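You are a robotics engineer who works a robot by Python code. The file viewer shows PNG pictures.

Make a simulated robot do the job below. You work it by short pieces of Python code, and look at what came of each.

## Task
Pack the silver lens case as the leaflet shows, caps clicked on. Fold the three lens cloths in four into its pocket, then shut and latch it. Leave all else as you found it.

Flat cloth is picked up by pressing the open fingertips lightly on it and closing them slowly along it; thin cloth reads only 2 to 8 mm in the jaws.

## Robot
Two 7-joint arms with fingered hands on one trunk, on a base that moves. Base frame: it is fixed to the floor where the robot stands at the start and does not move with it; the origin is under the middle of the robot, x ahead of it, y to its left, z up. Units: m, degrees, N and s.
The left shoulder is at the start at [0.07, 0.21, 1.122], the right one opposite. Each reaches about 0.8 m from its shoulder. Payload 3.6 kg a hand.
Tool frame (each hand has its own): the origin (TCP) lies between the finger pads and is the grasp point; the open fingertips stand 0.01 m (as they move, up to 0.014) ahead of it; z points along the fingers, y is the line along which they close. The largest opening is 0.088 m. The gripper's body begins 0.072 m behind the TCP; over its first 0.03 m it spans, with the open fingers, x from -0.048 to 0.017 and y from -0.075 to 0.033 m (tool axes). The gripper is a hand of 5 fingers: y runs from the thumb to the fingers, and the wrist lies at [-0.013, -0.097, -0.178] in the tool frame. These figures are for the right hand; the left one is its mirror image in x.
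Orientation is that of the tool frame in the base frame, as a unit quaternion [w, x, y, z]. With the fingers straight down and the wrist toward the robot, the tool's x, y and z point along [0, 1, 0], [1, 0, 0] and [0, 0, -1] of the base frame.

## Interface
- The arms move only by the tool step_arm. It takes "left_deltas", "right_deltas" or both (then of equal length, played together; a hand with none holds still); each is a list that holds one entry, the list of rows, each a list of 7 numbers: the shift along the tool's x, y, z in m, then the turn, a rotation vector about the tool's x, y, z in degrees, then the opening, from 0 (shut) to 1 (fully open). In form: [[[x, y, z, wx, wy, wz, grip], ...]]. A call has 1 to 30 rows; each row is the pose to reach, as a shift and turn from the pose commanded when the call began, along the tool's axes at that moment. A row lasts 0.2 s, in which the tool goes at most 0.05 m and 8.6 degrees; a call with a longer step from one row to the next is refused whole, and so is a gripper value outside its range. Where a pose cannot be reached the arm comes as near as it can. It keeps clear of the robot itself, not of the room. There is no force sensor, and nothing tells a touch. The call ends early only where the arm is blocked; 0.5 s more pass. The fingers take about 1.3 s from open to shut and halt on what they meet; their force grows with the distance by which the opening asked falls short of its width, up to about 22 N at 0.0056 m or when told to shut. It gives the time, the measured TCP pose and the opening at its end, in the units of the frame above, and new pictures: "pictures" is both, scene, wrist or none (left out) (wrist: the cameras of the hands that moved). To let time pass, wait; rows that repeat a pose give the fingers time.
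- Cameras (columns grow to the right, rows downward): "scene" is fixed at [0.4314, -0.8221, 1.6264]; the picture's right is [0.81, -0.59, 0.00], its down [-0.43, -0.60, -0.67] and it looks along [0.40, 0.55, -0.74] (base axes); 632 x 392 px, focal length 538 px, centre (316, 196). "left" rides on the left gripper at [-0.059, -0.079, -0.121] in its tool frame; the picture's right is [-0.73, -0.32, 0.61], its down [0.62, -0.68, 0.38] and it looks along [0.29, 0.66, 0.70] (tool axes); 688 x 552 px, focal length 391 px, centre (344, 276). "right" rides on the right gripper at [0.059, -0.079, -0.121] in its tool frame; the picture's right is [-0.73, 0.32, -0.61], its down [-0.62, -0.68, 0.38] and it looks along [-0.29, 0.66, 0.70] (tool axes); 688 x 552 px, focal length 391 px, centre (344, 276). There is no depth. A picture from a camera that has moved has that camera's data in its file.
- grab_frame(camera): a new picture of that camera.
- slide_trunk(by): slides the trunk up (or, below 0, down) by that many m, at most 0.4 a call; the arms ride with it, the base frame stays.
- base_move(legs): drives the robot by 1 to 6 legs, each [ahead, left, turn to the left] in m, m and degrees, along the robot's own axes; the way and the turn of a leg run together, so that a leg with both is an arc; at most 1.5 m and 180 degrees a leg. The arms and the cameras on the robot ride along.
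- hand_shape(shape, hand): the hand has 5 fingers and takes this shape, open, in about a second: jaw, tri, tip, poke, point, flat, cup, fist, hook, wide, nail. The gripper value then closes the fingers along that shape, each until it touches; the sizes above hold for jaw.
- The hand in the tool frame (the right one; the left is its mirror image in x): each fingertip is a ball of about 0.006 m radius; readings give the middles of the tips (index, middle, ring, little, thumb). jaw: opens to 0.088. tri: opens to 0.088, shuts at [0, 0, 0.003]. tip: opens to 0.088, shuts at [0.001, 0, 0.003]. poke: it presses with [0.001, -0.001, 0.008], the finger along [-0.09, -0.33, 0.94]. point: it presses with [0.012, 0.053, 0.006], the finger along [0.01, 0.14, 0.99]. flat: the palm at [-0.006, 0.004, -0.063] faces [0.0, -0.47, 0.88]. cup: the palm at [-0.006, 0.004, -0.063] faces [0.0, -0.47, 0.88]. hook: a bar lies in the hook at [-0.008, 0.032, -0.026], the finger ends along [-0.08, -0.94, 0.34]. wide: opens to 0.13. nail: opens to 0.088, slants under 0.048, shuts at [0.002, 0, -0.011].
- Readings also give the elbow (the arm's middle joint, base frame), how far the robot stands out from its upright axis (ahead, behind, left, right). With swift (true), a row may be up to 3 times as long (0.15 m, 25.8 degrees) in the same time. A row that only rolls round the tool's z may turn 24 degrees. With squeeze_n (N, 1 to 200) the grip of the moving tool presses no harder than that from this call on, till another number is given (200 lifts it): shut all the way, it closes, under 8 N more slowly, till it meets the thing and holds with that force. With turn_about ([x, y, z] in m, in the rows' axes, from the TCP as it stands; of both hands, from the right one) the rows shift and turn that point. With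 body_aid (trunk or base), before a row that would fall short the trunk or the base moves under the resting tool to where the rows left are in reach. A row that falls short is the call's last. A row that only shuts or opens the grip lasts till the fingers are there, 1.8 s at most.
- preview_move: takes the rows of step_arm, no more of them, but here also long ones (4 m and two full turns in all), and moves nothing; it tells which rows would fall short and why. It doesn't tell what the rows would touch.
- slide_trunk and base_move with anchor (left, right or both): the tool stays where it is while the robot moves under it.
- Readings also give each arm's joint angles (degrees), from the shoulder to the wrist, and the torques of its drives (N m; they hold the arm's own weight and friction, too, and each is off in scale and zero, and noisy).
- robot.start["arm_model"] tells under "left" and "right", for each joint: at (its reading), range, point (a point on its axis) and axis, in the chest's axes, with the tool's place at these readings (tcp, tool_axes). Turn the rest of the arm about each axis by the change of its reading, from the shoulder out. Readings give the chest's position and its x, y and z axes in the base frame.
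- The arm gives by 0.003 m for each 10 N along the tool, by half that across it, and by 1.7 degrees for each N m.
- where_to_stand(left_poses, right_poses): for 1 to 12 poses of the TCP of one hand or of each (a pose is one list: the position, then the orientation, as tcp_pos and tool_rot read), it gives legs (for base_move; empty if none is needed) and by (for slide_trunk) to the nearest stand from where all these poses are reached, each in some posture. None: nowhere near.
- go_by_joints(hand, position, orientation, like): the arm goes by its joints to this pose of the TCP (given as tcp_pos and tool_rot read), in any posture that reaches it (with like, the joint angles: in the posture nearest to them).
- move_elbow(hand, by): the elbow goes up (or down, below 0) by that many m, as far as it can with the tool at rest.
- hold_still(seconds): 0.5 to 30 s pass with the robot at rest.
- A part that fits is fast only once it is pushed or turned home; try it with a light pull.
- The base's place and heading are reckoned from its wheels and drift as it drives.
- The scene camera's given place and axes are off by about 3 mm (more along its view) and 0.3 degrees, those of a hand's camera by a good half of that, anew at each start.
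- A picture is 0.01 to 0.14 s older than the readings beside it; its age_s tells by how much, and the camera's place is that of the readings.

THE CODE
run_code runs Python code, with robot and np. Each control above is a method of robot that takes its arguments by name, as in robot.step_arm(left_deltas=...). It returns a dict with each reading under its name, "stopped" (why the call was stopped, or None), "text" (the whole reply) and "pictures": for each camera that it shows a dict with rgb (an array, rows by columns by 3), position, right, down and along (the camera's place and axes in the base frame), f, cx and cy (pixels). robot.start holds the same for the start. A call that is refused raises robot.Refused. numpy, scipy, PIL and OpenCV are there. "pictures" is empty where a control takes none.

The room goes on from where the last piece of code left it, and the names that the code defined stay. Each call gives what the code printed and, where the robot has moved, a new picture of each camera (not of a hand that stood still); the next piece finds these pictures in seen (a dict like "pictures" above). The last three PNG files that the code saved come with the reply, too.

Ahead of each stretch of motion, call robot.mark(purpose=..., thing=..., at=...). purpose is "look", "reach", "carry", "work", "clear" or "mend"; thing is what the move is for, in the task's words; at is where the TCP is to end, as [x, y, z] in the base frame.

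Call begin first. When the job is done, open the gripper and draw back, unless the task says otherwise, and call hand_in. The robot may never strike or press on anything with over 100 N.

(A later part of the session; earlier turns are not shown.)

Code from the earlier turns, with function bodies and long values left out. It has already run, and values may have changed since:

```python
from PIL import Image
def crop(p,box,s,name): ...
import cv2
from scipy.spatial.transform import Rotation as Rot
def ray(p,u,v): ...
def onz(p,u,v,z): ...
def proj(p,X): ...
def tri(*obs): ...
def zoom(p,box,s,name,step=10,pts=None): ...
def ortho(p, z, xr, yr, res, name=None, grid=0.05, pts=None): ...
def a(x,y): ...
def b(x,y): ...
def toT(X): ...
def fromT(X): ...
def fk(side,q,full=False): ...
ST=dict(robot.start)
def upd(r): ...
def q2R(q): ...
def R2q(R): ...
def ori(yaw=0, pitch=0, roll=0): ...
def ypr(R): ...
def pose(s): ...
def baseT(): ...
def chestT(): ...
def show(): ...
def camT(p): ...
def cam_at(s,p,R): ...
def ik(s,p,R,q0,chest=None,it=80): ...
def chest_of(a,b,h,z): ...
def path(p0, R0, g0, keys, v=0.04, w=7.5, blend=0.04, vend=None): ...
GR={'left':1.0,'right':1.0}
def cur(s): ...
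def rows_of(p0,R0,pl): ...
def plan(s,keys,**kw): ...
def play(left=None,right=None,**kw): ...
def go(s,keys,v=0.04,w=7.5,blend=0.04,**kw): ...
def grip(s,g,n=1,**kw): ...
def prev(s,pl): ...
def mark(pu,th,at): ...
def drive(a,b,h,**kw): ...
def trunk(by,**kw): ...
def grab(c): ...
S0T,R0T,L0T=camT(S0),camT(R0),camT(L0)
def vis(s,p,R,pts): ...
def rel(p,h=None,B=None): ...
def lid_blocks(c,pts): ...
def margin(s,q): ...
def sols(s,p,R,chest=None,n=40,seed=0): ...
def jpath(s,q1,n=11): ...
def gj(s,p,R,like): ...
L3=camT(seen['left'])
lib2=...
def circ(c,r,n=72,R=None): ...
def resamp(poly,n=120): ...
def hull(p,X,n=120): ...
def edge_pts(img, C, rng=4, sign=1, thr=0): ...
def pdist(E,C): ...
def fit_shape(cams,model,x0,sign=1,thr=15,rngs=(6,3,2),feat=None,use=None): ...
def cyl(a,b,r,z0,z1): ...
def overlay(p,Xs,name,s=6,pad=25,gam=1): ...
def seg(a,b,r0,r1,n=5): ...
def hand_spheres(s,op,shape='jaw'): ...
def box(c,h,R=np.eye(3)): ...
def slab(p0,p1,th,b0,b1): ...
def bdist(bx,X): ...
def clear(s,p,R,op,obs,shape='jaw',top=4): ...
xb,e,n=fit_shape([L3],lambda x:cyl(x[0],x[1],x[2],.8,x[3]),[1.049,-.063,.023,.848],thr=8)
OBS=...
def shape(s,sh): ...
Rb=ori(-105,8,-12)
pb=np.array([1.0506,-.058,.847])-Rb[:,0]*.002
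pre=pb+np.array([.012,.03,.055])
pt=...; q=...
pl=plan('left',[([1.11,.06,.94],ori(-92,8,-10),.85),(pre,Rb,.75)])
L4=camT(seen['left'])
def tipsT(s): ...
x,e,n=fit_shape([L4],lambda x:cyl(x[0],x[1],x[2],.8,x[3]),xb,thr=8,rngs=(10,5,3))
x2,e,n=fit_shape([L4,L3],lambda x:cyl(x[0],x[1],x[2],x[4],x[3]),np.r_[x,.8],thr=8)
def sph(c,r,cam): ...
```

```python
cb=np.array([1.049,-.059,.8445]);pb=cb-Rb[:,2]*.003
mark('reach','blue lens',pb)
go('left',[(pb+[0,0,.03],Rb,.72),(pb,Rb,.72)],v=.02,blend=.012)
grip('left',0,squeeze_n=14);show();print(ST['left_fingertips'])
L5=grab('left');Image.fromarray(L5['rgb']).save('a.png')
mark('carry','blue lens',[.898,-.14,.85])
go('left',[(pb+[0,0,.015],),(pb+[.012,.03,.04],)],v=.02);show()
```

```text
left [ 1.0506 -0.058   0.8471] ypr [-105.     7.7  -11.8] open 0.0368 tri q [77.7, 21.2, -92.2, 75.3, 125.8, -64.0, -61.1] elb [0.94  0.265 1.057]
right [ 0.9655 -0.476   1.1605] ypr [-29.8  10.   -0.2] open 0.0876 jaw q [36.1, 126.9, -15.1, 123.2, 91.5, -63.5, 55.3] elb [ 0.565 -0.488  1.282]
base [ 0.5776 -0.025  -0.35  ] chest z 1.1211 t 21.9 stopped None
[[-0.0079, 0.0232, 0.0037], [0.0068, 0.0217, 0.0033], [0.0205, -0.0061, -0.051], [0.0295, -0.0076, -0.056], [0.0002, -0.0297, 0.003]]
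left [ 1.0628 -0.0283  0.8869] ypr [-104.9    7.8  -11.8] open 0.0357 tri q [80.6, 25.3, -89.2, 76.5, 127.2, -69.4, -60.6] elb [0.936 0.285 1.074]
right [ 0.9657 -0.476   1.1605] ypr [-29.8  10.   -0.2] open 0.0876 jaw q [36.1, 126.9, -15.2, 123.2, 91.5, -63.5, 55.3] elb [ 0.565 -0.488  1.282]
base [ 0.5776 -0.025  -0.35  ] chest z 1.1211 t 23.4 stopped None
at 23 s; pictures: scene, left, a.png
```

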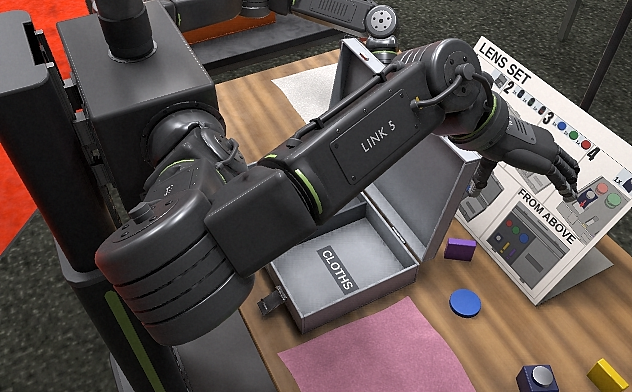

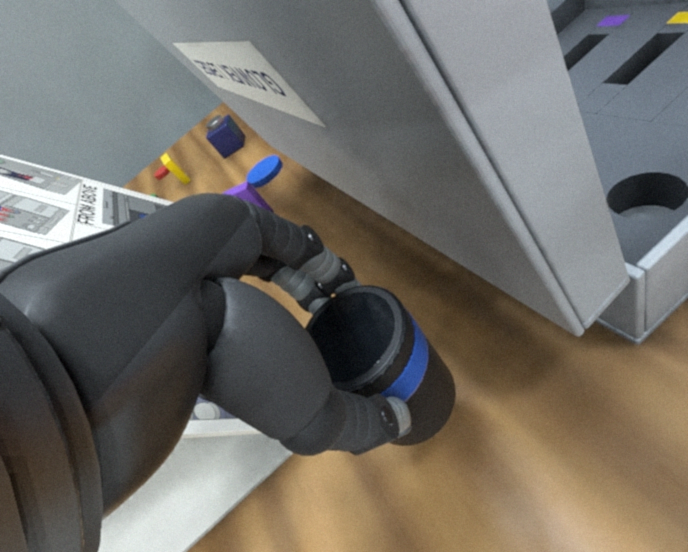

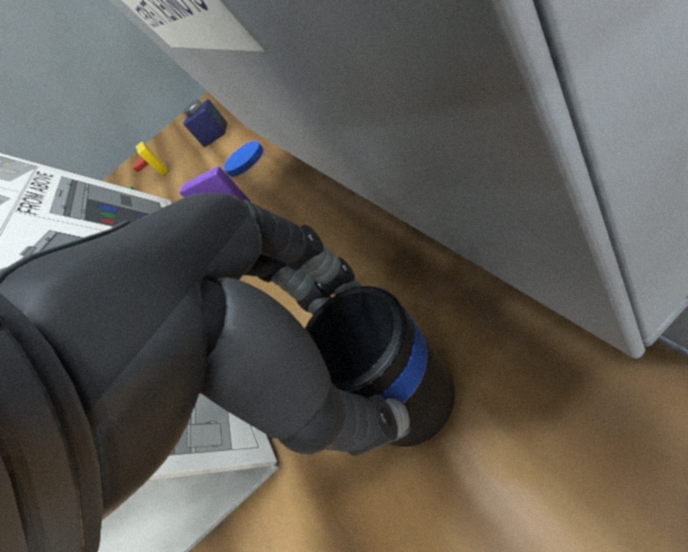

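```python
L6=camT(seen['left'])
def tool_cam(s,c):
    p,R=pose(s);q=dict(c);q['position']=R.T@(c['position']-p)
    for k in ('right','down','along'): q[k]=R.T@c[k]
    return q
def cylpose(x,r,h):
    R=Rot.from_rotvec([x[3],x[4],0]).as_matrix();c=np.array(x[:3]);return np.r_[circ(c,r,R=R),circ(c-R[:,2]*h,r,R=R)]
def inpoly(poly):
    poly=np.array(poly,np.float32);return lambda c,e:np.array([cv2.pointPolygonTest(poly,(float(u),float(v)),False)>0 for u,v in e])
p,R=pose('left')
x0=np.r_[p+[0,0.002,.0105],0,0]
x,e,n=fit_shape([L6],lambda x:cylpose(x,.0227,.0573),x0,thr=8,rngs=(10,5,3),use=inpoly([(362,270),(480,270),(480,470),(405,470),(418,400),(380,330)]));print(x-np.r_[p,0,0],np.degrees(x[3:]),e,n)
X=cylpose(x,.0227,.0573)
overlay(L6,[X,X[:72]],'a.png',gam=.6)
for yaw in (-35,-50,-65,-80):
  for cz in (1.12,1.25):
    R=ori(yaw,8,-12);p_=np.array([.898,-.14,.852])
    print(yaw,cz,sols('left',p_,R,chest_of(.578,-.025,0,cz),n=14)[:2],clear('left',p_,R,.056,OBS,'jaw',2))
```

```text
[-0.0023  0.0011  0.0118 -0.0309  0.0067] [-1.7719  0.384 ] 0.07440460846016471 52
a.png box [271, 259, 479, 470] scale 5.213
-35 1.12 [(6.8, array([  73.,   15., -102.,  130., -157.,   73.,  -88.]), array([0.934, 0.241, 1.027])), (5.1, array([  67.,   16.,  -97.,  130., -158.,   76.,  -94.]), array([0.922, 0.246, 0.998]))] [(0.0027, 'fingers', 'lid'), (0.0056, 'fingers', 'caseB')]
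-35 1.25 [(19.9, array([  74.,    7., -127.,  114.,    4.,  -60.,  115.]), array([0.937, 0.2  , 1.151])), (18.3, array([ 11.,  14., -65., 114.,   0., -63.,  39.]), array([0.718, 0.235, 0.955]))] [(0.0027, 'fingers', 'lid'), (0.0056, 'fingers', 'caseB')]
-50 1.12 [(14.9, array([  60.,   21.,  -88.,  128., -149.,   65., -118.]), array([0.904, 0.271, 0.974])), (11.0, array([  89.,   16., -113.,  128., -153.,   50.,  -87.]), array([0.948, 0.245, 1.106]))] [(0.0004, 'fingers', 'lid'), (0.0046, 'fingers', 'caseB')]
-50 1.25 [(23.8, array([ 18.,  17., -65., 112.,  18., -57.,  25.]), array([0.75 , 0.252, 0.967])), (12.8, array([  83.,    5., -134.,  112.,   -1.,  -43.,  118.]), array([0.948, 0.191, 1.194]))] [(0.0004, 'fingers', 'lid'), (0.0046, 'fingers', 'caseB')]
-65 1.12 [(20.3, array([  52.,   22.,  -78.,  123., -134.,   61., -147.]), array([0.883, 0.275, 0.945])), (10.3, array([ 102.,   12., -124.,  123., -154.,   27.,  -88.]), array([0.947, 0.229, 1.167]))] [(0.0021, 'fingers', 'lid'), (0.004, 'fingers', 'div')]
-65 1.25 [(27.2, array([ 25.,  19., -67., 108.,  37., -54.,   7.]), array([0.782, 0.26 , 0.984])), (5.8, array([  91.,   -0., -141.,  108.,  -15.,  -27.,  130.]), array([0.952, 0.169, 1.232]))] [(0.0021, 'fingers', 'lid'), (0.004, 'fingers', 'div')]
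-80 1.12 [(18.9, array([ 49.,  20., -71., 117.,  63., -62.,   8.]), array([0.878, 0.265, 0.933])), (7.1, array([ 109.,    8., -131.,  117., -157.,    7.,  -89.]), array([0.942, 0.207, 1.2  ]))] [(0.0014, 'wrist', 'lid'), (0.0026, 'fingers', 'div')]
-80 1.25 [(27.1, array([ 32.,  18., -70., 102.,  56., -54., -12.]), array([0.812, 0.256, 1.   ])), (16.2, array([ 20.,  12., -56., 102.,  51., -65., -21.]), array([0.765, 0.228, 0.969]))] [(0.0014, 'wrist', 'lid'), (0.0026, 'fingers', 'div')]
at 23 s; pictures: a.png
```

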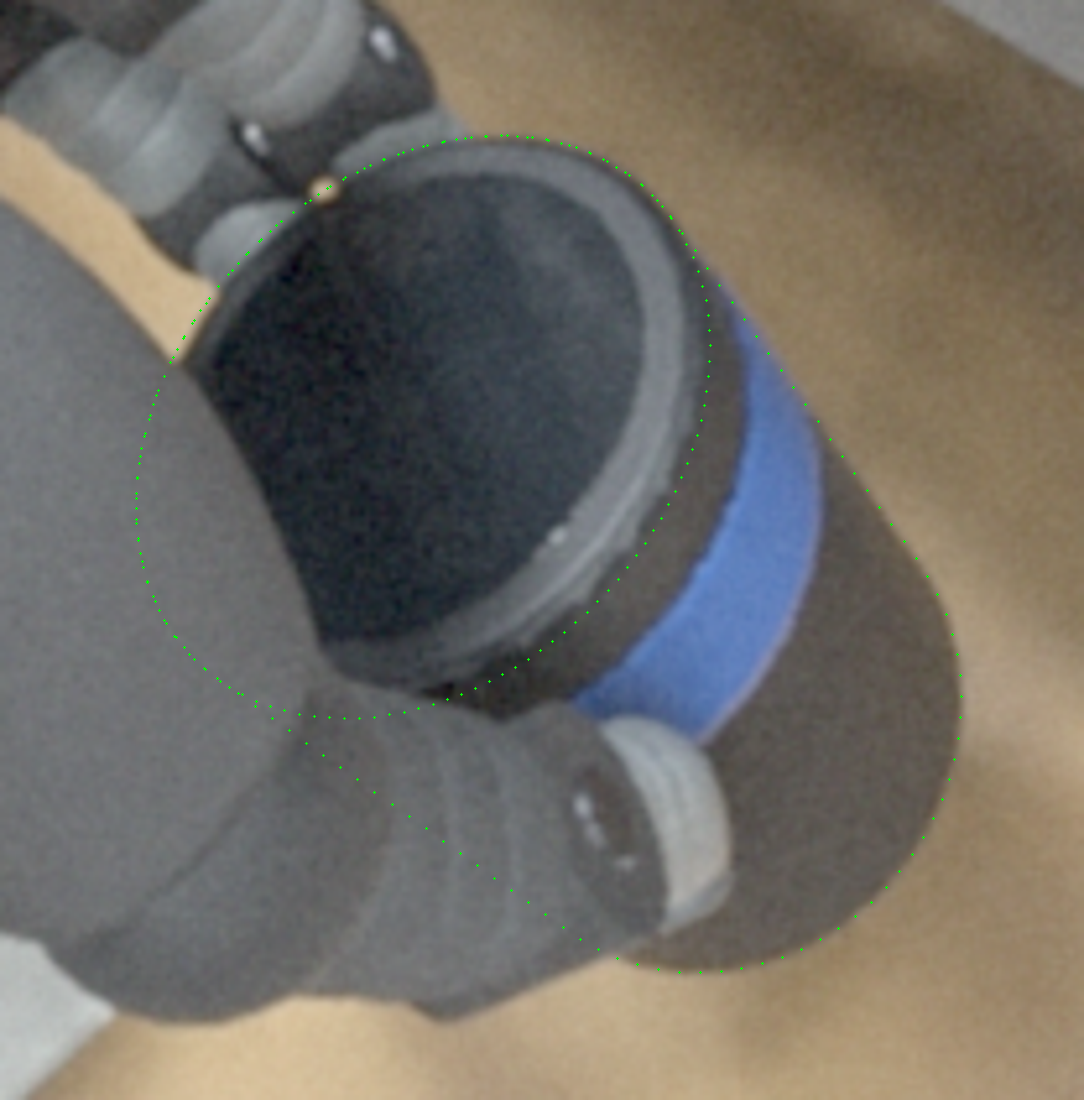

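```python
src=lib2.replace("""        y=h if (shape=='jaw' or i<2) else .05
        mid=(x*1.15+.002,.022+.6*y,-.04)""","""        y=h;mid=(x*1.15+.002,.022+.6*y,-.04)
        if shape!='jaw' and i>=2: y=-.006;z=-.048;mid=(x,.028,-.045)""")
open('lib2.py','w').write(src);lib2=src;exec(lib2)
p,R=pose('left');offb=R.T@(x[:3]-p);print('top in tool',offb)
Rh=ori(-72,8,-12)
def tcp_for(top,off,R): return np.array(top)-R@off
ph=tcp_for([.898,-.14,.805+.0573],offb,Rh);print(ph)
pl=plan('left',[([1.075,.10,.93],ori(-95,8,-12)),([.89,.11,.95],ori(-80,8,-12)),([.88,-.08,.935],Rh),(ph+[0,0,.05],Rh)],blend=.07)
full=pl+path(ph+[0,0,.05],Rh,0,[(ph,)])
print(prev('left',full))
q=ST['left_joint angles']
for P_,R_,g in full:
    q,e,pt=ik('left',P_,R_,q);print(P_.round(3),q.round(0),pt[3].round(2),clear('left',P_,R_,.046,OBS,'tri',2))
```

```text
top in tool [-0.0049  0.0012 -0.011 ]
[ 0.9005 -0.1397  0.8505]
every row is in reach
left fingertips at the last pose, as now bent (base frame): [[0.867, -0.291, 0.85], [0.882, -0.288, 0.848], [0.902, -0.251, 0.898], [0.912, -0.249, 0.9], [0.866, -0.239, 0.844]]
[ 1.064 -0.01   0.894] [ 81.  28. -89.  78. 128. -70. -60.] [0.93 0.3  1.08] [(0.0429, 'fingers', 'lid'), (0.0511, 'palm', 'lid')]
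[1.068 0.028 0.906] [ 82.  34. -88.  81. 129. -71. -60.] [0.92 0.33 1.08] [(0.0462, 'fingers', 'lid'), (0.0536, 'palm', 'lid')]
[1.068 0.063 0.918] [ 83.  40. -87.  83. 129. -72. -59.] [0.9  0.36 1.09] [(0.0486, 'fingers', 'lid'), (0.065, 'palm', 'lid')]
[1.054 0.088 0.928] [ 84.  46. -87.  90. 129. -70. -57.] [0.88 0.38 1.1 ] [(0.0488, 'fingers', 'lid'), (0.0709, 'palm', 'lid')]
[1.029 0.1   0.934] [ 84.  53. -87.  99. 128. -67. -52.] [0.86 0.41 1.1 ] [(0.046, 'fingers', 'lid'), (0.0699, 'palm', 'lid')]
[0.992 0.104 0.939] [ 85.  60. -88. 110. 126. -62. -45.] [0.83 0.43 1.11] [(0.0472, 'fingers', 'lid'), (0.0697, 'palm', 'lid')]
[0.952 0.106 0.943] [ 85.  66. -89. 121. 123. -57. -39.] [0.8  0.45 1.11] [(0.0515, 'fingers', 'lid'), (0.0742, 'palm', 'lid')]
[0.92  0.1   0.946] [ 86.  71. -90. 130. 119. -52. -31.] [0.78 0.46 1.11] [(0.0604, 'fingers', 'lid'), (0.0744, 'palm', 'lid')]
[0.898 0.082 0.947] [ 87.  71. -91. 136. 113. -48. -21.] [0.78 0.46 1.11] [(0.0564, 'fingers', 'lid'), (0.0687, 'palm', 'lid')]
[0.888 0.052 0.945] [ 88.  66. -93. 140. 104. -44.  -9.] [0.8  0.45 1.12] [(0.0449, 'fingers', 'lid'), (0.0544, 'palm', 'lid')]
[0.885 0.013 0.942] [ 89.  58. -95. 140.  93. -41.   7.] [0.84 0.43 1.12] [(0.036, 'fingers', 'lid'), (0.0414, 'palm', 'lid')]
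[ 0.883 -0.026  0.939] [ 90.  49. -96. 139.  81. -40.  22.] [0.87 0.39 1.12] [(0.0375, 'fingers', 'lid'), (0.0425, 'palm', 'lid')]
[ 0.883 -0.059  0.934] [ 89.  41. -96. 138.  72. -41.  34.] [0.9  0.36 1.11] [(0.037, 'fingers', 'lid'), (0.0422, 'palm', 'lid')]
[ 0.888 -0.101  0.922] [ 87.  32. -96. 132.  65. -42.  41.] [0.93 0.32 1.1 ] [(0.0303, 'fingers', 'lid'), (0.0355, 'palm', 'lid')]
[ 0.896 -0.127  0.908] [ 85.  26. -97. 127.  63. -42.  41.] [0.94 0.29 1.09] [(0.0194, 'fingers', 'lid'), (0.0246, 'palm', 'lid')]
[ 0.9  -0.14  0.9 ] [ 84.  24. -97. 124.  62. -41.  41.] [0.94 0.28 1.09] [(0.0138, 'fingers', 'lid'), (0.0191, 'palm', 'lid')]
[ 0.9   -0.14   0.885] [ 82.  24. -98. 124.  60. -41.  41.] [0.94 0.28 1.08] [(0.0112, 'fingers', 'lid'), (0.0165, 'palm', 'lid')]
[ 0.9   -0.14   0.862] [  79.   24. -100.  122.   56.  -39.   41.] [0.94 0.28 1.06] [(0.0073, 'fingers', 'lid'), (0.0125, 'palm', 'lid')]
[ 0.9  -0.14  0.85] [  78.   24. -101.  121.   54.  -39.   41.] [0.93 0.28 1.05] [(0.0053, 'fingers', 'lid'), (0.0059, 'fingers', 'div')]
at 23 s; pictures: scene
```

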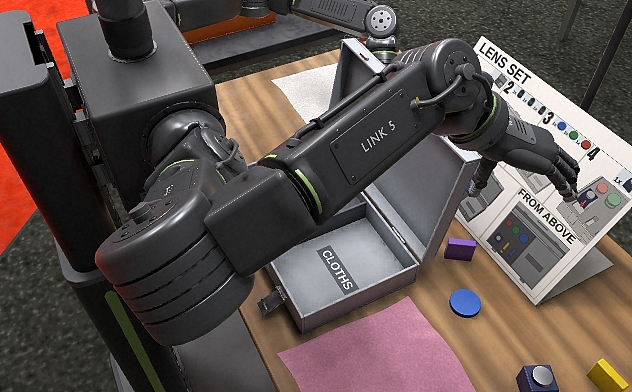

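```python
mark('carry','blue lens',ph)
go('left',[([1.075,.10,.93],ori(-95,8,-12)),([.89,.11,.95],ori(-80,8,-12)),([.885,-.06,.935],Rh),(ph+[0,0,.065],Rh)],blend=.07);show()
```

```text
left [ 0.901  -0.1384  0.9147] ypr [-72.1   8.1 -11.9] open 0.0357 tri q [84.6, 24.8, -95.0, 125.7, 64.1, -43.0, 40.8] elb [0.939 0.283 1.091]
right [ 0.9656 -0.4759  1.1605] ypr [-29.8  10.   -0.2] open 0.0876 jaw q [35.9, 126.9, -15.0, 123.2, 91.5, -63.6, 55.3] elb [ 0.565 -0.488  1.282]
base [ 0.5776 -0.025  -0.35  ] chest z 1.1207 t 27.2 stopped None
at 27 s; pictures: scene, left
```

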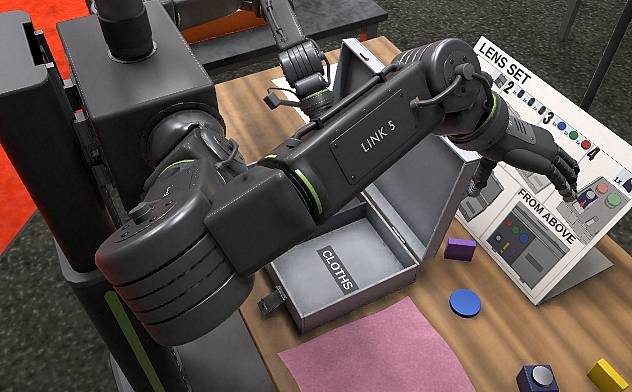

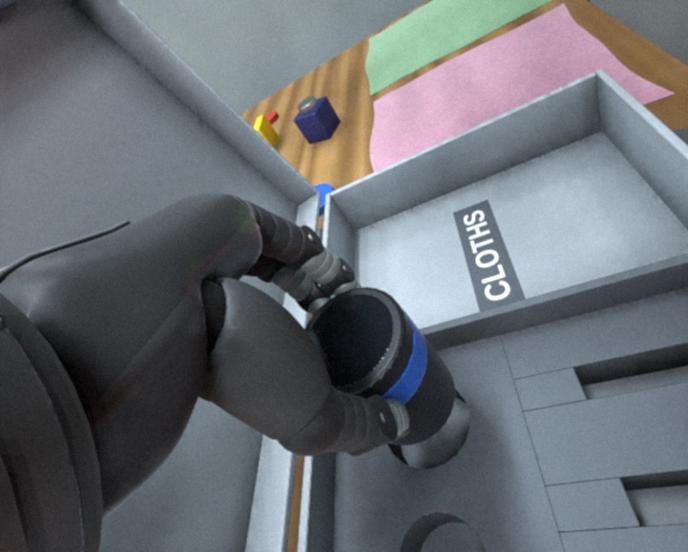

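```python
L7=camT(seen['left'])
HOL={}
for nm,c0,r0 in (('red',(.898,-.022),.016),('green',(.8976,-.076),.02),('blue',(.8978,-.14),.025)):
    x,e,n=fit_shape([S0T],lambda x:circ([x[0],x[1],.83],x[2]),[*c0,r0],thr=40,rngs=(3,2));
    x2,e2,n2=fit_shape([L0T],lambda x:circ([x[0],x[1],.83],x[2]),[*c0,r0],thr=30,rngs=(3,2));print(nm,x,e,n,x2,e2,n2)
ortho(L7,.83,(.74,.96),(-.22,-.04),.0002,'a.png',.02)
zoom(L7,(370,370,500,552),6,'b.png',pts=circ([.8978,-.14,.83],.025,24))
```

```text
red [ 0.8988 -0.0203  0.016 ] 0.12528216568913253 100 [ 0.8972 -0.0223  0.0155] 0.08988496125112283 101
green [ 0.8986 -0.0746  0.0202] 0.09028383723198984 114 [ 0.8969 -0.0761  0.0196] 0.06658823097310304 85
blue [ 0.8982 -0.1387  0.0242] 0.09455278948063471 75 [ 0.8967 -0.1398  0.0237] 0.05798520636424288 76
at 27 s; pictures: a.png, b.png
```

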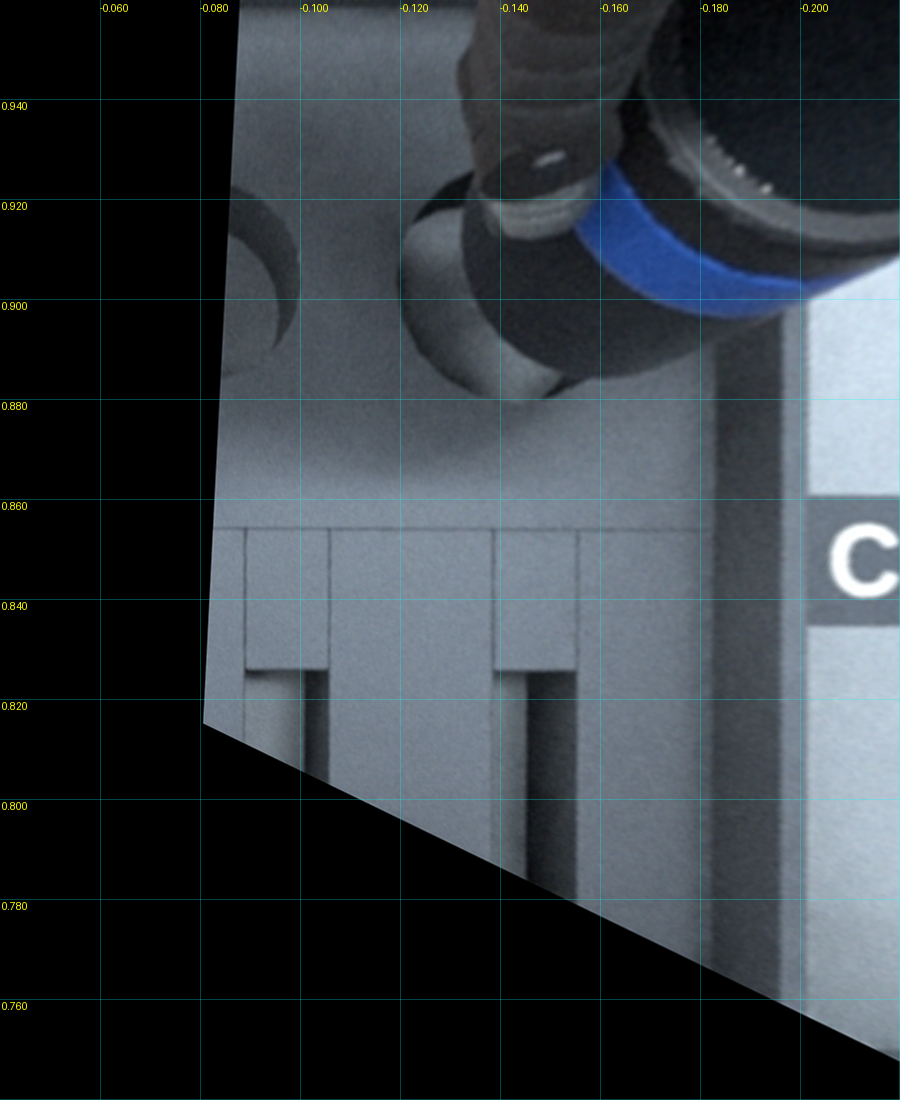

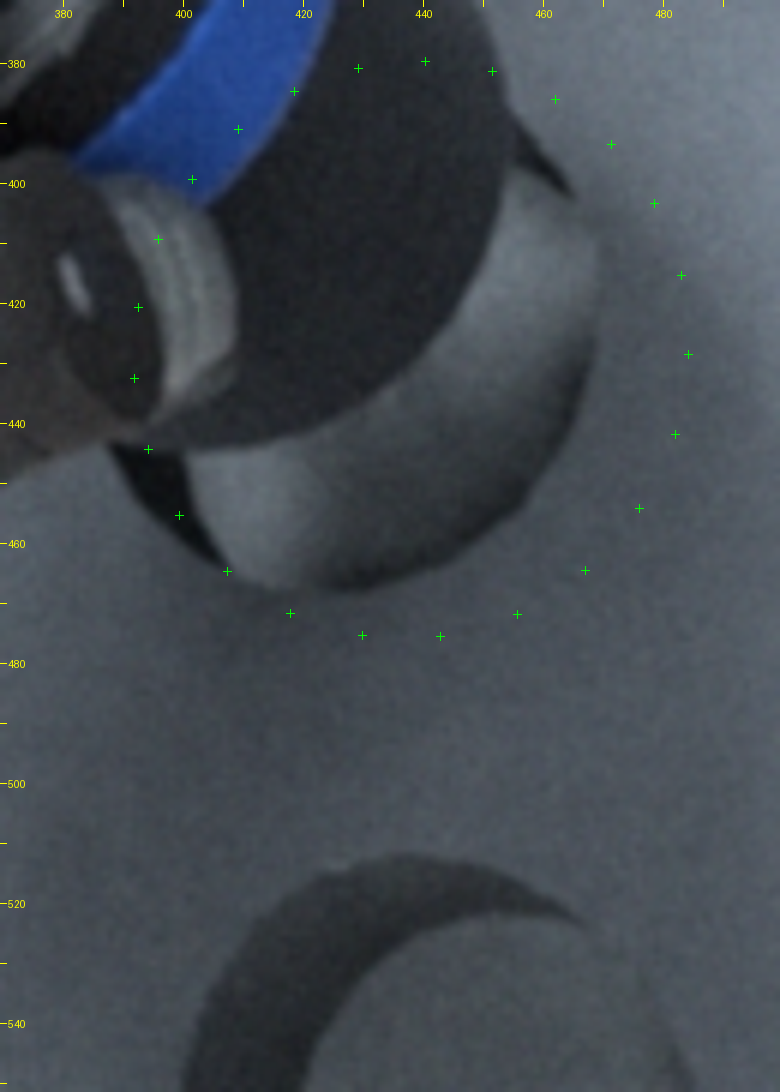

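```python
usel=inpoly([(335,270),(480,270),(480,470),(400,470),(400,440),(420,420),(412,395),(380,330),(335,295)])
x5,e,n=fit_shape([L5],lambda x:cyl(x[0],x[1],x[2],.8,x[3]),[1.0485,-.056,.0227,.857],thr=6,rngs=(8,4,2),use=usel);print(x5,e,n)
# pose of the hand at L5, from the camera's data
tc=tool_cam('left',L7);Mt=np.c_[tc['right'],tc['down'],tc['along']]
def pose_from_cam(c,tc):
    R=np.c_[c['right'],c['down'],c['along']]@np.linalg.inv(np.c_[tc['right'],tc['down'],tc['along']]);R=Rot.from_matrix(R).as_matrix();return c['position']-R@tc['position'],R
TC={'left':tc}
p5,R5=pose_from_cam(L5,tc);print(p5,ypr(R5))
botb=R5.T@(np.r_[x5[:2],.8]-p5);axb=R5.T@np.array([0,0,1.]);print('bottom in tool',botb,axb)
p,R=pose('left');print('bottom now',p+R@botb,R@axb)
useh=inpoly([(385,445),(400,452),(430,445),(452,415),(455,385),(490,400),(490,480),(390,480)])
xh,e,n=fit_shape([L7],lambda x:circ([x[0],x[1],.83],x[2]),[.9035,-.1435,.024],thr=3,rngs=(2,1.5),sign=0,use=useh);print(xh,e,n)
xh2,e,n=fit_shape([L7],lambda x:circ([x[0],x[1],.83],.024),[.9035,-.1435],thr=3,rngs=(2,1.5),sign=0,use=useh);print(xh2,e,n)
xg2,e,n=fit_shape([L7],lambda x:circ([x[0],x[1],.83],x[2]),[.9035,-.0797,.02],thr=8,rngs=(2,1.5),sign=1,use=lambda c,e:e[:,1]<550);print(xg2,e,n)
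xf,e,n=fit_shape([L7],lambda x:circ([xg2[0],xg2[1],x[0]],xg2[2]),[.806],thr=8,rngs=(3,1.5),sign=-1,use=lambda c,e:e[:,1]<550);print('floor',xf,e,n)
def held(s,bot,ax,r,h):
    p,R=pose(s);c=p+R@bot;a=R@ax;Q=Rot.align_vectors([a],[[0,0,1]])[0].as_matrix();return np.r_[circ(c,r,R=Q),circ(c+a*h,r,R=Q)]
X=held('left',botb,axb,x5[2],x5[3]-.8)
overlay(L7,[X,X[72:],circ([*xh2,.83],.024)],'a.png',gam=.6)
```

```text
[ 1.0485 -0.0586  0.0224  0.8581] 0.24707578862855017 53
[ 1.0511 -0.0587  0.8471] [-105.0121    7.6977  -11.7487]
bottom in tool [ 0.007  -0.0057  0.0464] [-0.2018  0.1339 -0.9702]
bottom now [ 0.8987 -0.1402  0.8676] [-0.      0.0081  1.    ]
[ 0.9037 -0.1433  0.024 ] 0.20515660403094238 61
[ 0.9037 -0.1433] 0.1825008656795653 61
[ 0.9039 -0.0798  0.0202] 0.19937709301566328 36
floor [0.8063] 0.12389151083944097 24
a.png box [271, 260, 494, 493] scale 4.721
at 27 s; pictures: a.png
```

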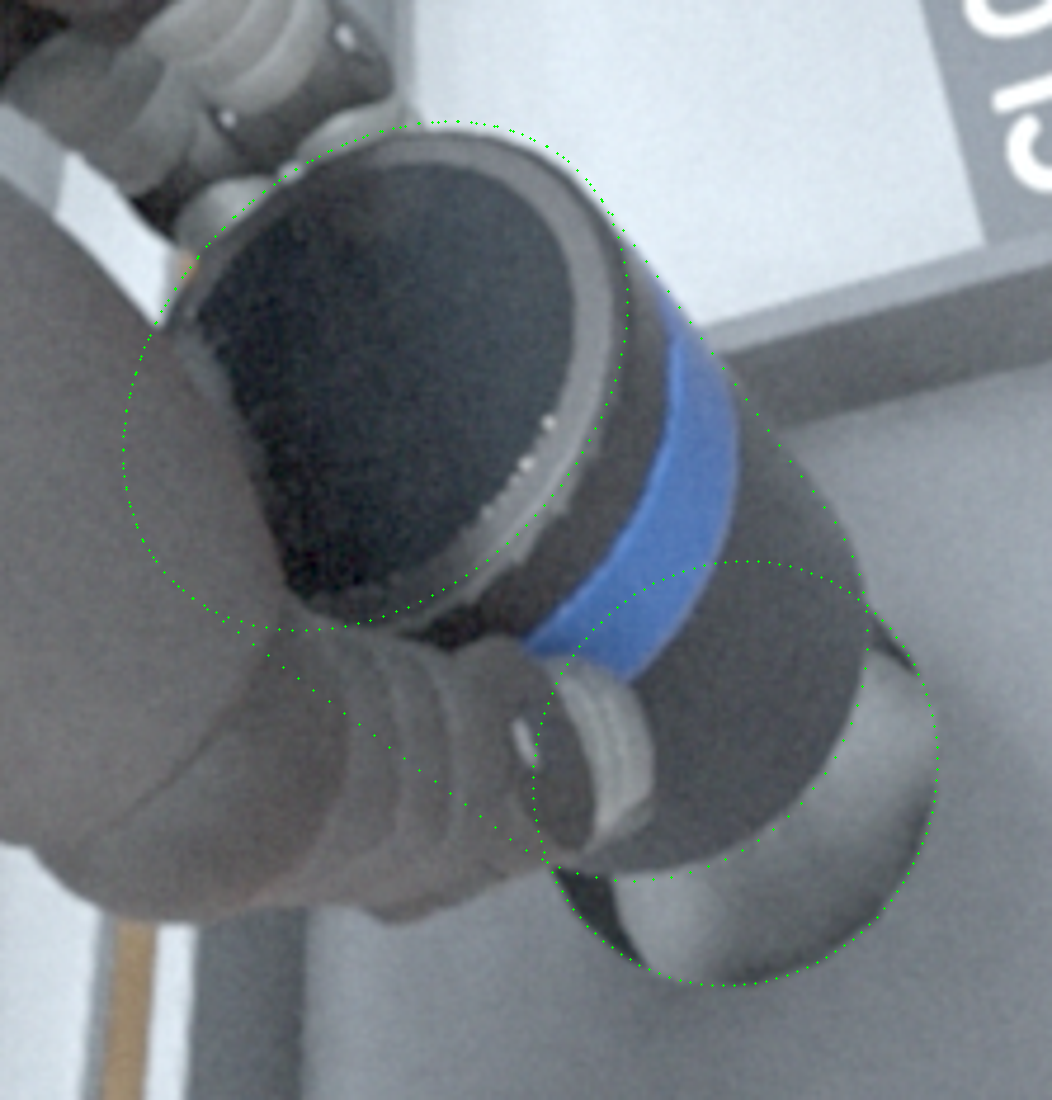

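```python
p,R=pose('left')
def cylb(x,r,h):
    Q=Rot.from_rotvec([x[3],x[4],0]).as_matrix();c=np.array(x[:3]);return np.r_[circ(c,r,R=Q),circ(c+Q[:,2]*h,r,R=Q)]
b0=p+R@botb
usel2=inpoly([(335,270),(480,270),(480,470),(400,470),(402,440),(420,420),(412,395),(380,330),(335,295)])
x,e,n=fit_shape([L7],lambda x:cylb([x[0],x[1],b0[2],x[2],x[3]],.0225,.057),[b0[0],b0[1],0,0],thr=6,rngs=(4,2),use=usel2);print(x,np.degrees(x[2:]),e,n)
botb=R.T@(np.r_[x[:2],b0[2]]-p)
Rh=cur('left')[1]
tgt=np.array([.9037,-.1433,.834])-Rh@botb
go('left',[(tgt,Rh)],v=.02);show()
L8=grab('left');X=held('left',botb,axb,.0225,.057)
overlay(L8,[X,circ([*xh2,.83],.024)],'a.png',gam=.6);p,R=pose('left');print(p+R@botb)
```

```text
[ 0.8985 -0.1412 -0.0303  0.0115] [-1.7336  0.6568] 0.22671670039978123 59
left [ 0.9071 -0.1403  0.8799] ypr [-72.1   8.1 -11.8] open 0.0357 tri q [80.2, 24.4, -97.5, 122.8, 59.6, -40.8, 39.1] elb [0.936 0.281 1.068]
right [ 0.9656 -0.4761  1.1604] ypr [-29.8  10.   -0.2] open 0.0876 jaw q [36.0, 126.9, -15.0, 123.2, 91.5, -63.6, 55.3] elb [ 0.565 -0.488  1.282]
base [ 0.5776 -0.025  -0.35  ] chest z 1.1207 t 28.5 stopped None
a.png box [273, 259, 486, 473] scale 5.14
[ 0.9047 -0.143   0.8328]
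at 29 s; pictures: scene, left, a.png
```

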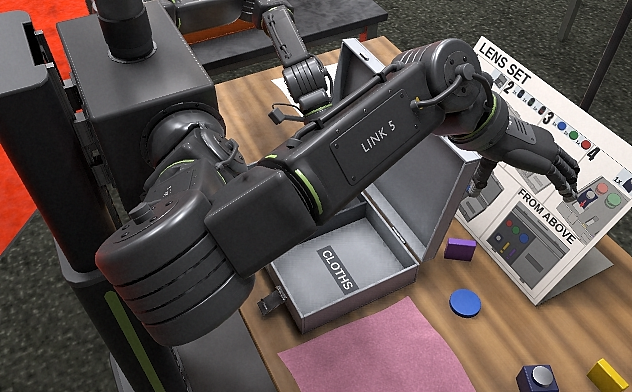

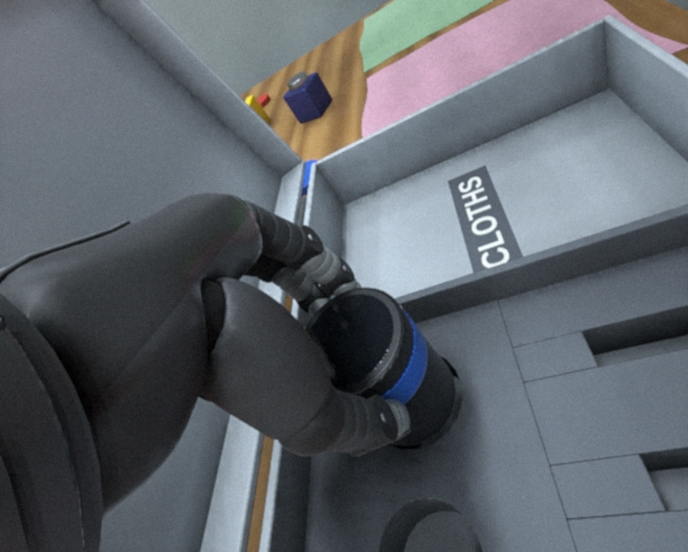

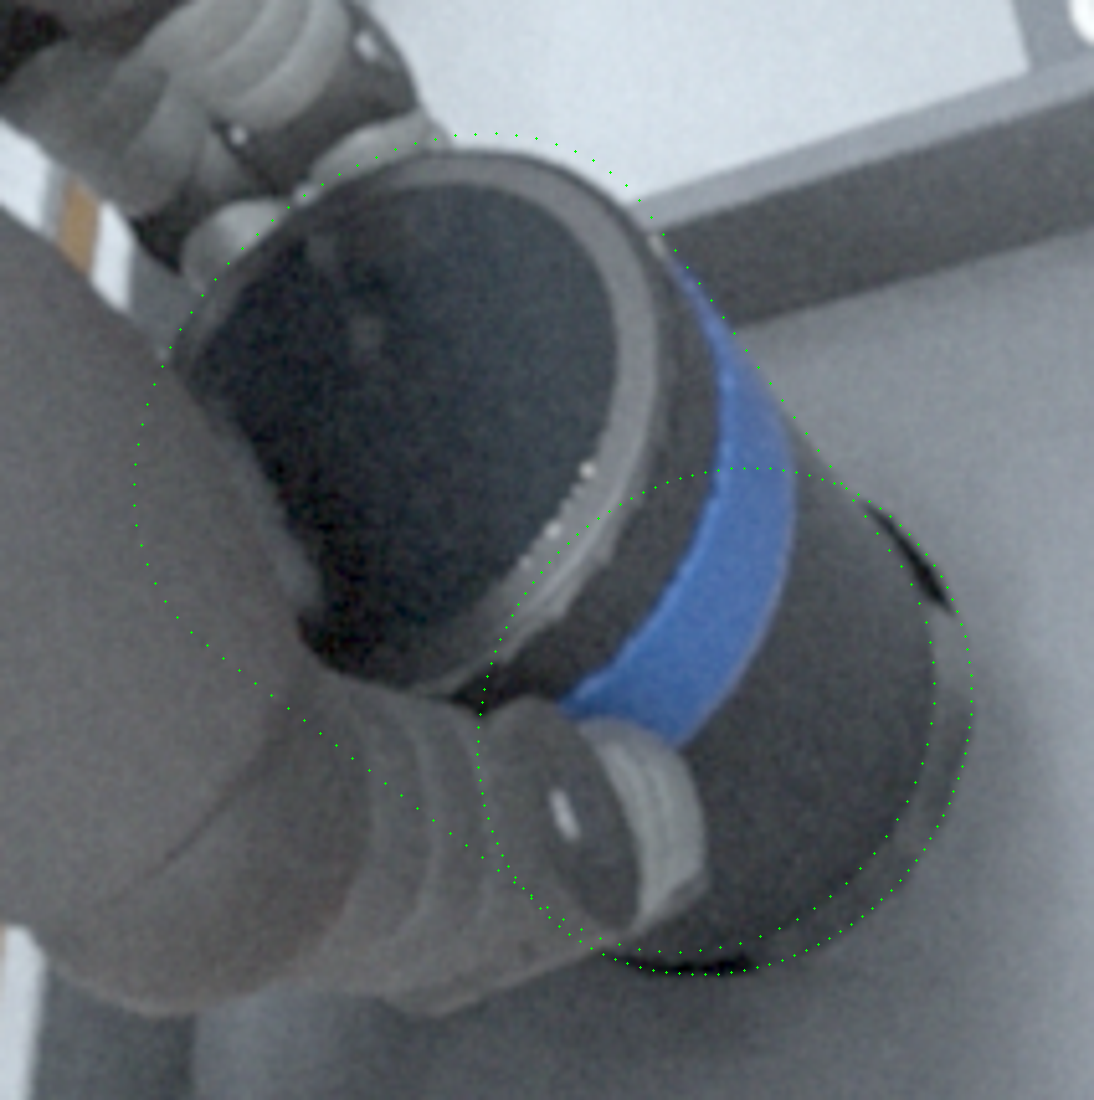

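```python
p,R=pose('left');pc,Rc=cur('left')
err=(p+R@botb)-(pc+Rc@botb);print(err)
Rn=Rot.from_euler('x',1.6,degrees=True).as_matrix()@Rc
def tb(z): return np.array([.9037,-.1433,z])-err*[.8,.8,0]-Rn@botb
go('left',[(tb(.8325),Rn),(tb(.826),Rn),(tb(.8065),Rn)],v=.006,blend=.002);show()
p,R=pose('left');print(p+R@botb)
L9=grab('left');X=held('left',botb,axb,.0225,.057)
overlay(L9,[X,circ([*xh2,.83],.024)],'a.png',gam=.6)
```

```text
[ 0.001   0.0003 -0.0012]
left [ 0.9065 -0.1418  0.8528] ypr [-72.2   6.7 -11.1] open 0.0357 tri q [78.2, 22.8, -100.2, 120.6, 56.1, -40.3, 39.6] elb [0.936 0.273 1.057]
right [ 0.9655 -0.476   1.1605] ypr [-29.8  10.   -0.2] open 0.0876 jaw q [36.0, 126.9, -15.1, 123.3, 91.4, -63.5, 55.4] elb [ 0.565 -0.488  1.282]
base [ 0.5776 -0.025  -0.35  ] chest z 1.1216 t 30.4 stopped None
[ 0.9043 -0.1432  0.8056]
a.png box [273, 259, 479, 468] scale 5.263
at 30 s; pictures: scene, left, a.png
```

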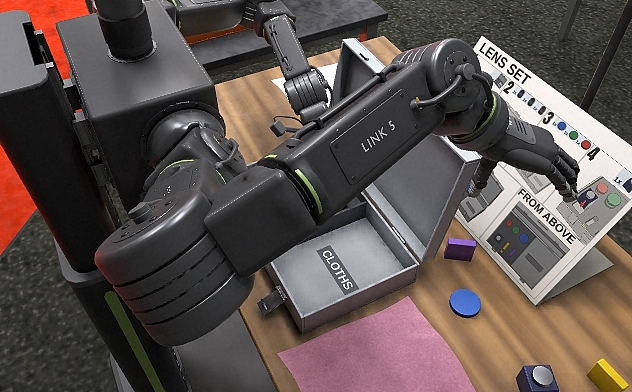

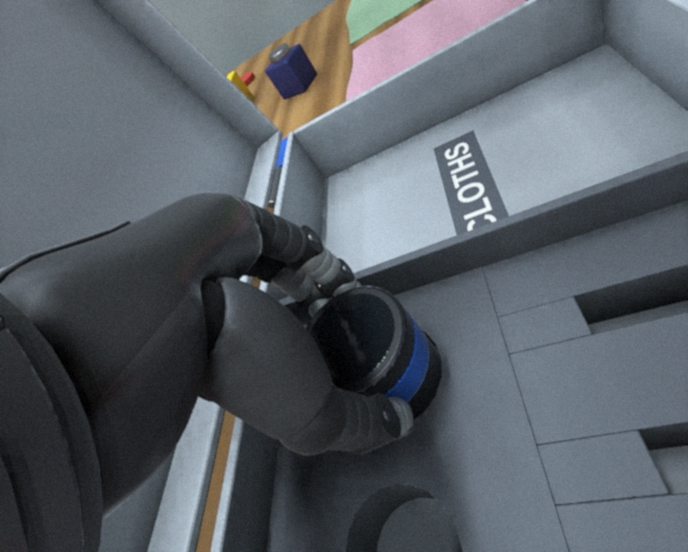

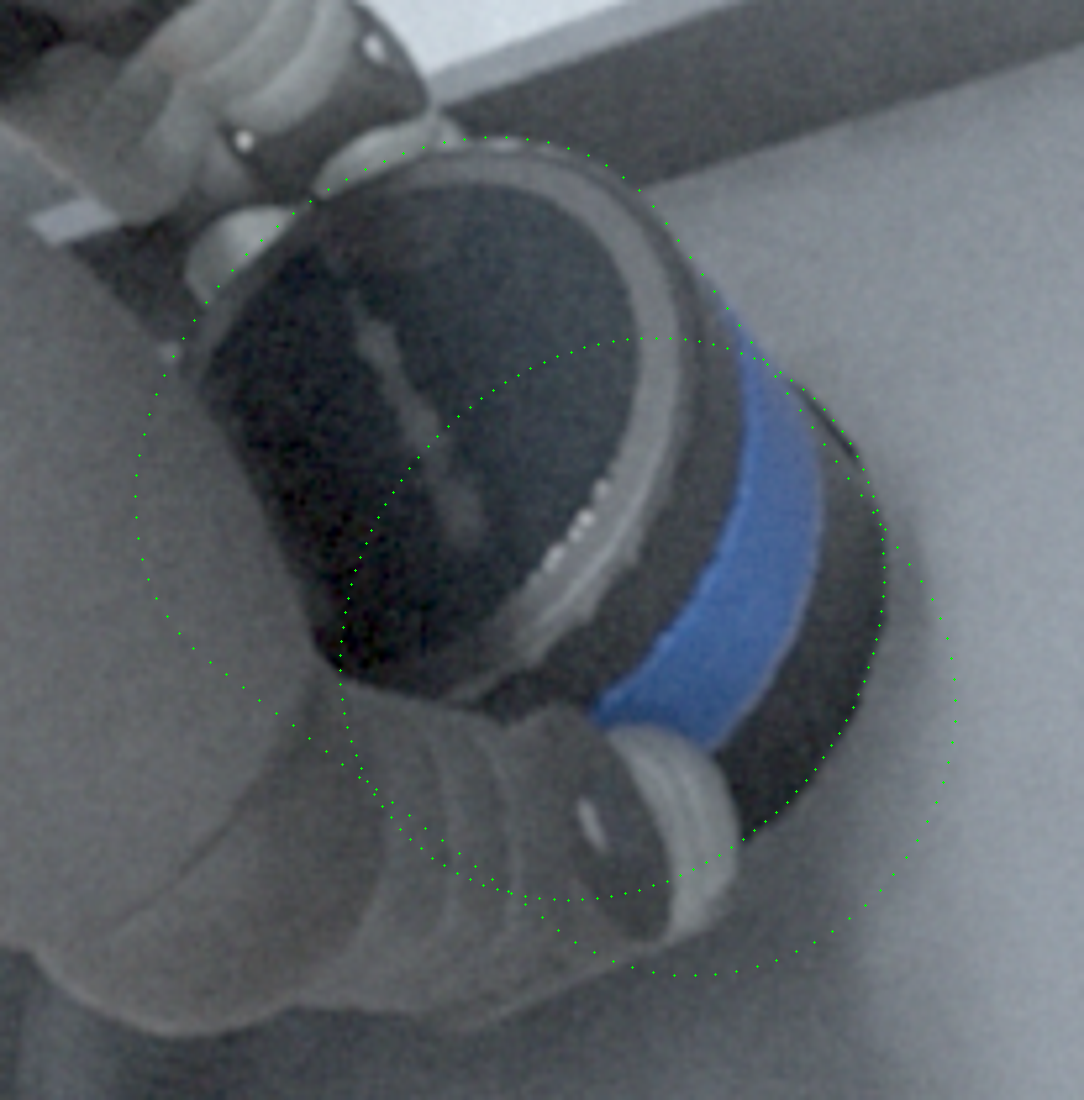

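```python
xg,e,n=fit_shape([L3],lambda x:cyl(x[0],x[1],x[2],.8,x[3]),[1.242,.023,.018,.849],thr=8);print(xg,e,n)
Rg=ori(-45,0,0);pg=np.array([xg[0],xg[1],.843])
pc,Rc=cur('left')
keys=[(pc+[0,0,.03],Rc,.6),([.885,-.05,.93],ori(-72,5,-8),.6),([.90,.12,.95],ori(-70,0,0),.62),([1.12,.13,.93],ori(-55,0,0),.65),(pg+[-.005,.005,.045],Rg,.65)]
pl=path(pc,Rc,.6,keys,blend=.07)
t=prev('left',pl+[(pg,Rg,.65)]);print(t)
print(min(clear('left',P_,R_,.055,OBS,'tri',1)[0] for P_,R_,g in pl[3:]+[(pg,Rg,0)]))
if 'every row' in t:
    mark('clear','blue lens',pc+[0,0,.03])
    grip('left',.6)
    mark('reach','green lens',pg)
    play(left=pl);show()
```

```text
[1.2404 0.0247 0.0186 0.8486] 0.08144196017720176 116
left hand would fall short: row 6, 7 (row 6: joint 4 at its end (1 is at the shoulder); short by 0.01 m and 1.0 degrees; another posture of the arm reaches the last pose; with body_aid the robot looks for a place from which the rows are in reach)
left fingertips at the last pose, as now bent (base frame): [[1.24, -0.176, 0.84], [1.251, -0.167, 0.84], [1.246, -0.138, 0.898], [1.254, -0.132, 0.902], [1.213, -0.13, 0.84]]
(0.0335, 'fingers', 'table')
at 30 s; pictures: scene
```

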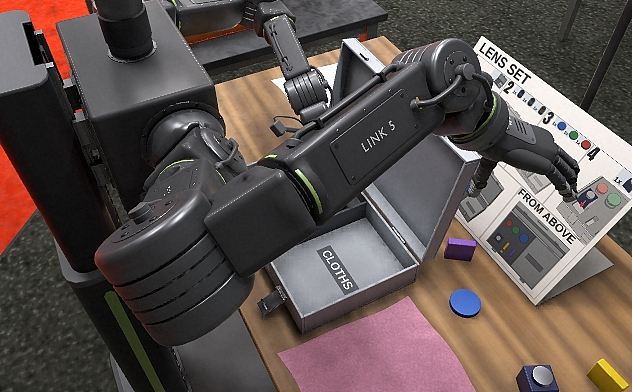

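```python
keys=[(pc+[0,0,.03],Rc,.6),([.905,-.05,.92],ori(-78,3,-8),.6),([.925,.09,.925],ori(-82,0,-8),.62),([1.12,.12,.92],ori(-58,0,0),.65),(pg+[-.005,.005,.045],Rg,.65)]
pl=path(pc,Rc,.6,keys,blend=.06)
t=prev('left',pl+[(pg,Rg,.65)]);print(t)
cl=min(clear('left',P_,R_,.055,OBS,'tri',1)[0] for P_,R_,g in pl[3:]+[(pg,Rg,0)]);print(cl)
if 'every row' in t and cl[0]>.01:
    mark('clear','blue lens',pc+[0,0,.03])
    grip('left',.6)
    mark('reach','green lens',pg)
    play(left=pl);show()
```

```text
every row is in reach
left fingertips at the last pose, as now bent (base frame): [[1.24, -0.176, 0.84], [1.251, -0.167, 0.84], [1.246, -0.138, 0.898], [1.254, -0.132, 0.902], [1.213, -0.13, 0.84]]
(0.0076, 'fingers', 'lid')
at 30 s; pictures: scene
```

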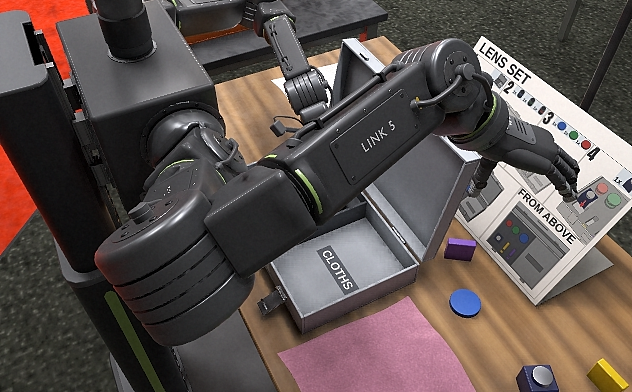

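```python
def mkobs(da=0,db=0):
    O={'lidL':slab((.962,.856),(1.0015,1.083),.027,.011,.015),'lidR':slab((.962,.856),(1.0015,1.083),.027,-.355,-.351),
    'lidP':slab((.985,.852),(1.0245,1.079),.004,-.355,.015),'lidT':slab((1.0008,1.079),(1.0015,1.083),.027,-.355,.015),'lidB':slab((.962,.856),(.9627,.86),.027,-.355,.015),
    'lidH':slab((1.011,1.081),(1.015,1.104),.008,-.215,-.125),
    'leaflet':slab((1.115,.8),(1.2635,1.066),.006,-.496,-.074),
    'table':box([1.0,-.265,.78],[.346,.64,.02]),'caseL':box([.844,.013,.827],[.115,.002,.027]),'caseB':box([.957,-.17,.827],[.002,.185,.027]),
    'caseF':box([.732,-.17,.827],[.002,.185,.027]),'caseR':box([.844,-.352,.827],[.115,.002,.027]),'foam':box([.844,-.083,.815],[.113,.096,.015]),'div':box([.844,-.182,.823],[.113,.003,.024])}
    return {k:(c+[da,db,0],h,R) for k,(c,h,R) in O.items()}
OBS=mkobs(.0055,-.004)
keys=[(pc+[0,0,.03],Rc,.6),([.90,-.05,.92],ori(-78,3,-6),.6),([.92,.10,.925],ori(-82,0,-6),.62),([1.12,.12,.92],ori(-58,0,0),.65),(pg+[-.005,.005,.045],Rg,.65)]
pl=path(pc,Rc,.6,keys,blend=.06)
t=prev('left',pl+[(pg,Rg,.65)]);print(t)
cl=min(clear('left',P_,R_,.055,OBS,'tri',1)[0] for P_,R_,g in pl[1:]+[(pg,Rg,0)]);print(cl)
if 'every row' in t and cl[0]>.015:
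    mark('clear','blue lens',pc+[0,0,.03])
    grip('left',.6)
    mark('reach','green lens',pg)
    play(left=pl);show()
```

```text
every row is in reach
left fingertips at the last pose, as now bent (base frame): [[1.24, -0.176, 0.84], [1.251, -0.167, 0.84], [1.246, -0.138, 0.898], [1.254, -0.132, 0.902], [1.213, -0.13, 0.84]]
(0.0204, 'fingers', 'lidL')
left [1.2359 0.0299 0.8887] ypr [-45.    0.   -0.3] open 0.058 tri q [88.5, 24.3, -98.5, 66.4, 95.0, -44.0, -4.0] elb [0.941 0.281 1.112]
right [ 0.9656 -0.4762  1.1604] ypr [-29.8  10.   -0.2] open 0.0876 jaw q [36.3, 126.8, -15.6, 123.6, 91.1, -63.3, 55.6] elb [ 0.564 -0.489  1.283]
base [ 0.5776 -0.025  -0.35  ] chest z 1.1235 t 36.2 stopped None
at 36 s; pictures: scene, left
```

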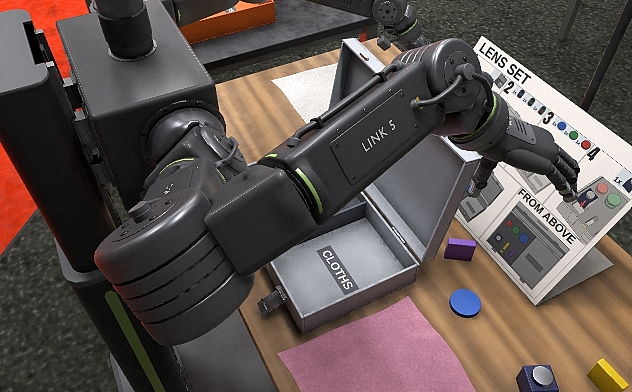

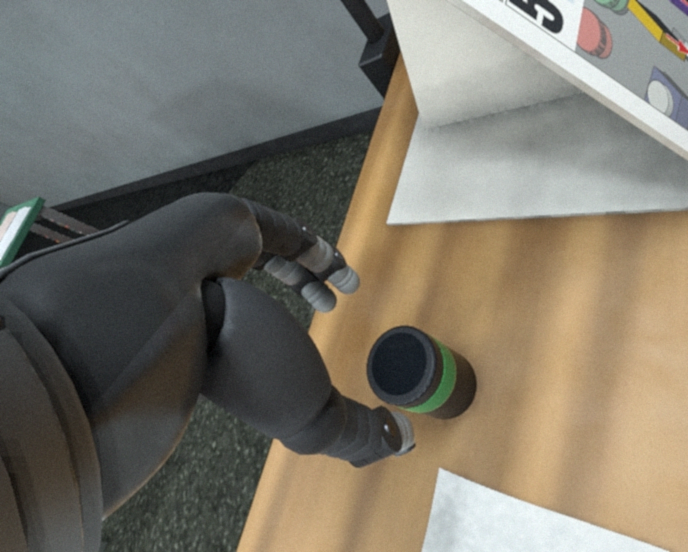

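```python
L10=camT(seen['left'])
xg,e,n=fit_shape([L10],lambda x:cyl(x[0],x[1],x[2],.8,x[3]),xg,thr=8,rngs=(8,4,2));print(xg,e,n)
pg=np.array([xg[0],xg[1],.8425])+Rg[:,1]*.001
go('left',[(pg+[0,0,.022],Rg,.6),(pg,Rg,.6)],v=.02,blend=.01)
grip('left',0,squeeze_n=14);show();print(ST['left_fingertips'])
L11=grab('left');p11,R11=pose('left')
mark('carry','green lens',[.904,-.08,.85])
go('left',[(pg+[0,0,.02],),(pg+[-.03,.025,.05],)],v=.03);show()
Image.fromarray(L11['rgb']).save('a.png')
```

```text
[1.2405 0.0257 0.0188 0.8489] 0.0859893959128791 113
left [1.2426 0.0258 0.8424] ypr [-44.9   0.3   0. ] open 0.029 tri q [84.2, 21.2, -100.1, 60.7, 95.8, -39.6, -7.5] elb [0.945 0.265 1.088]
right [ 0.9657 -0.476   1.1605] ypr [-29.8  10.   -0.2] open 0.0876 jaw q [36.3, 126.9, -15.4, 123.4, 91.3, -63.4, 55.4] elb [ 0.564 -0.488  1.283]
base [ 0.5776 -0.025  -0.35  ] chest z 1.1224 t 39.2 stopped None
[[-0.0084, 0.02, 0.0036], [0.0069, 0.0191, 0.003], [0.0206, -0.0057, -0.051], [0.0302, -0.0073, -0.0559], [-0.0003, -0.0241, 0.0037]]
left [1.2121 0.0507 0.8928] ypr [-44.9   0.3   0.1] open 0.029 tri q [92.0, 30.9, -102.7, 76.9, 93.6, -41.7, 1.0] elb [0.928 0.313 1.125]
right [ 0.9657 -0.4759  1.1606] ypr [-29.8  10.   -0.2] open 0.0876 jaw q [36.1, 126.9, -15.2, 123.2, 91.5, -63.6, 55.3] elb [ 0.565 -0.488  1.282]
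base [ 0.5776 -0.025  -0.35  ] chest z 1.1211 t 40.6 stopped None
at 41 s; pictures: scene, left, a.png
```

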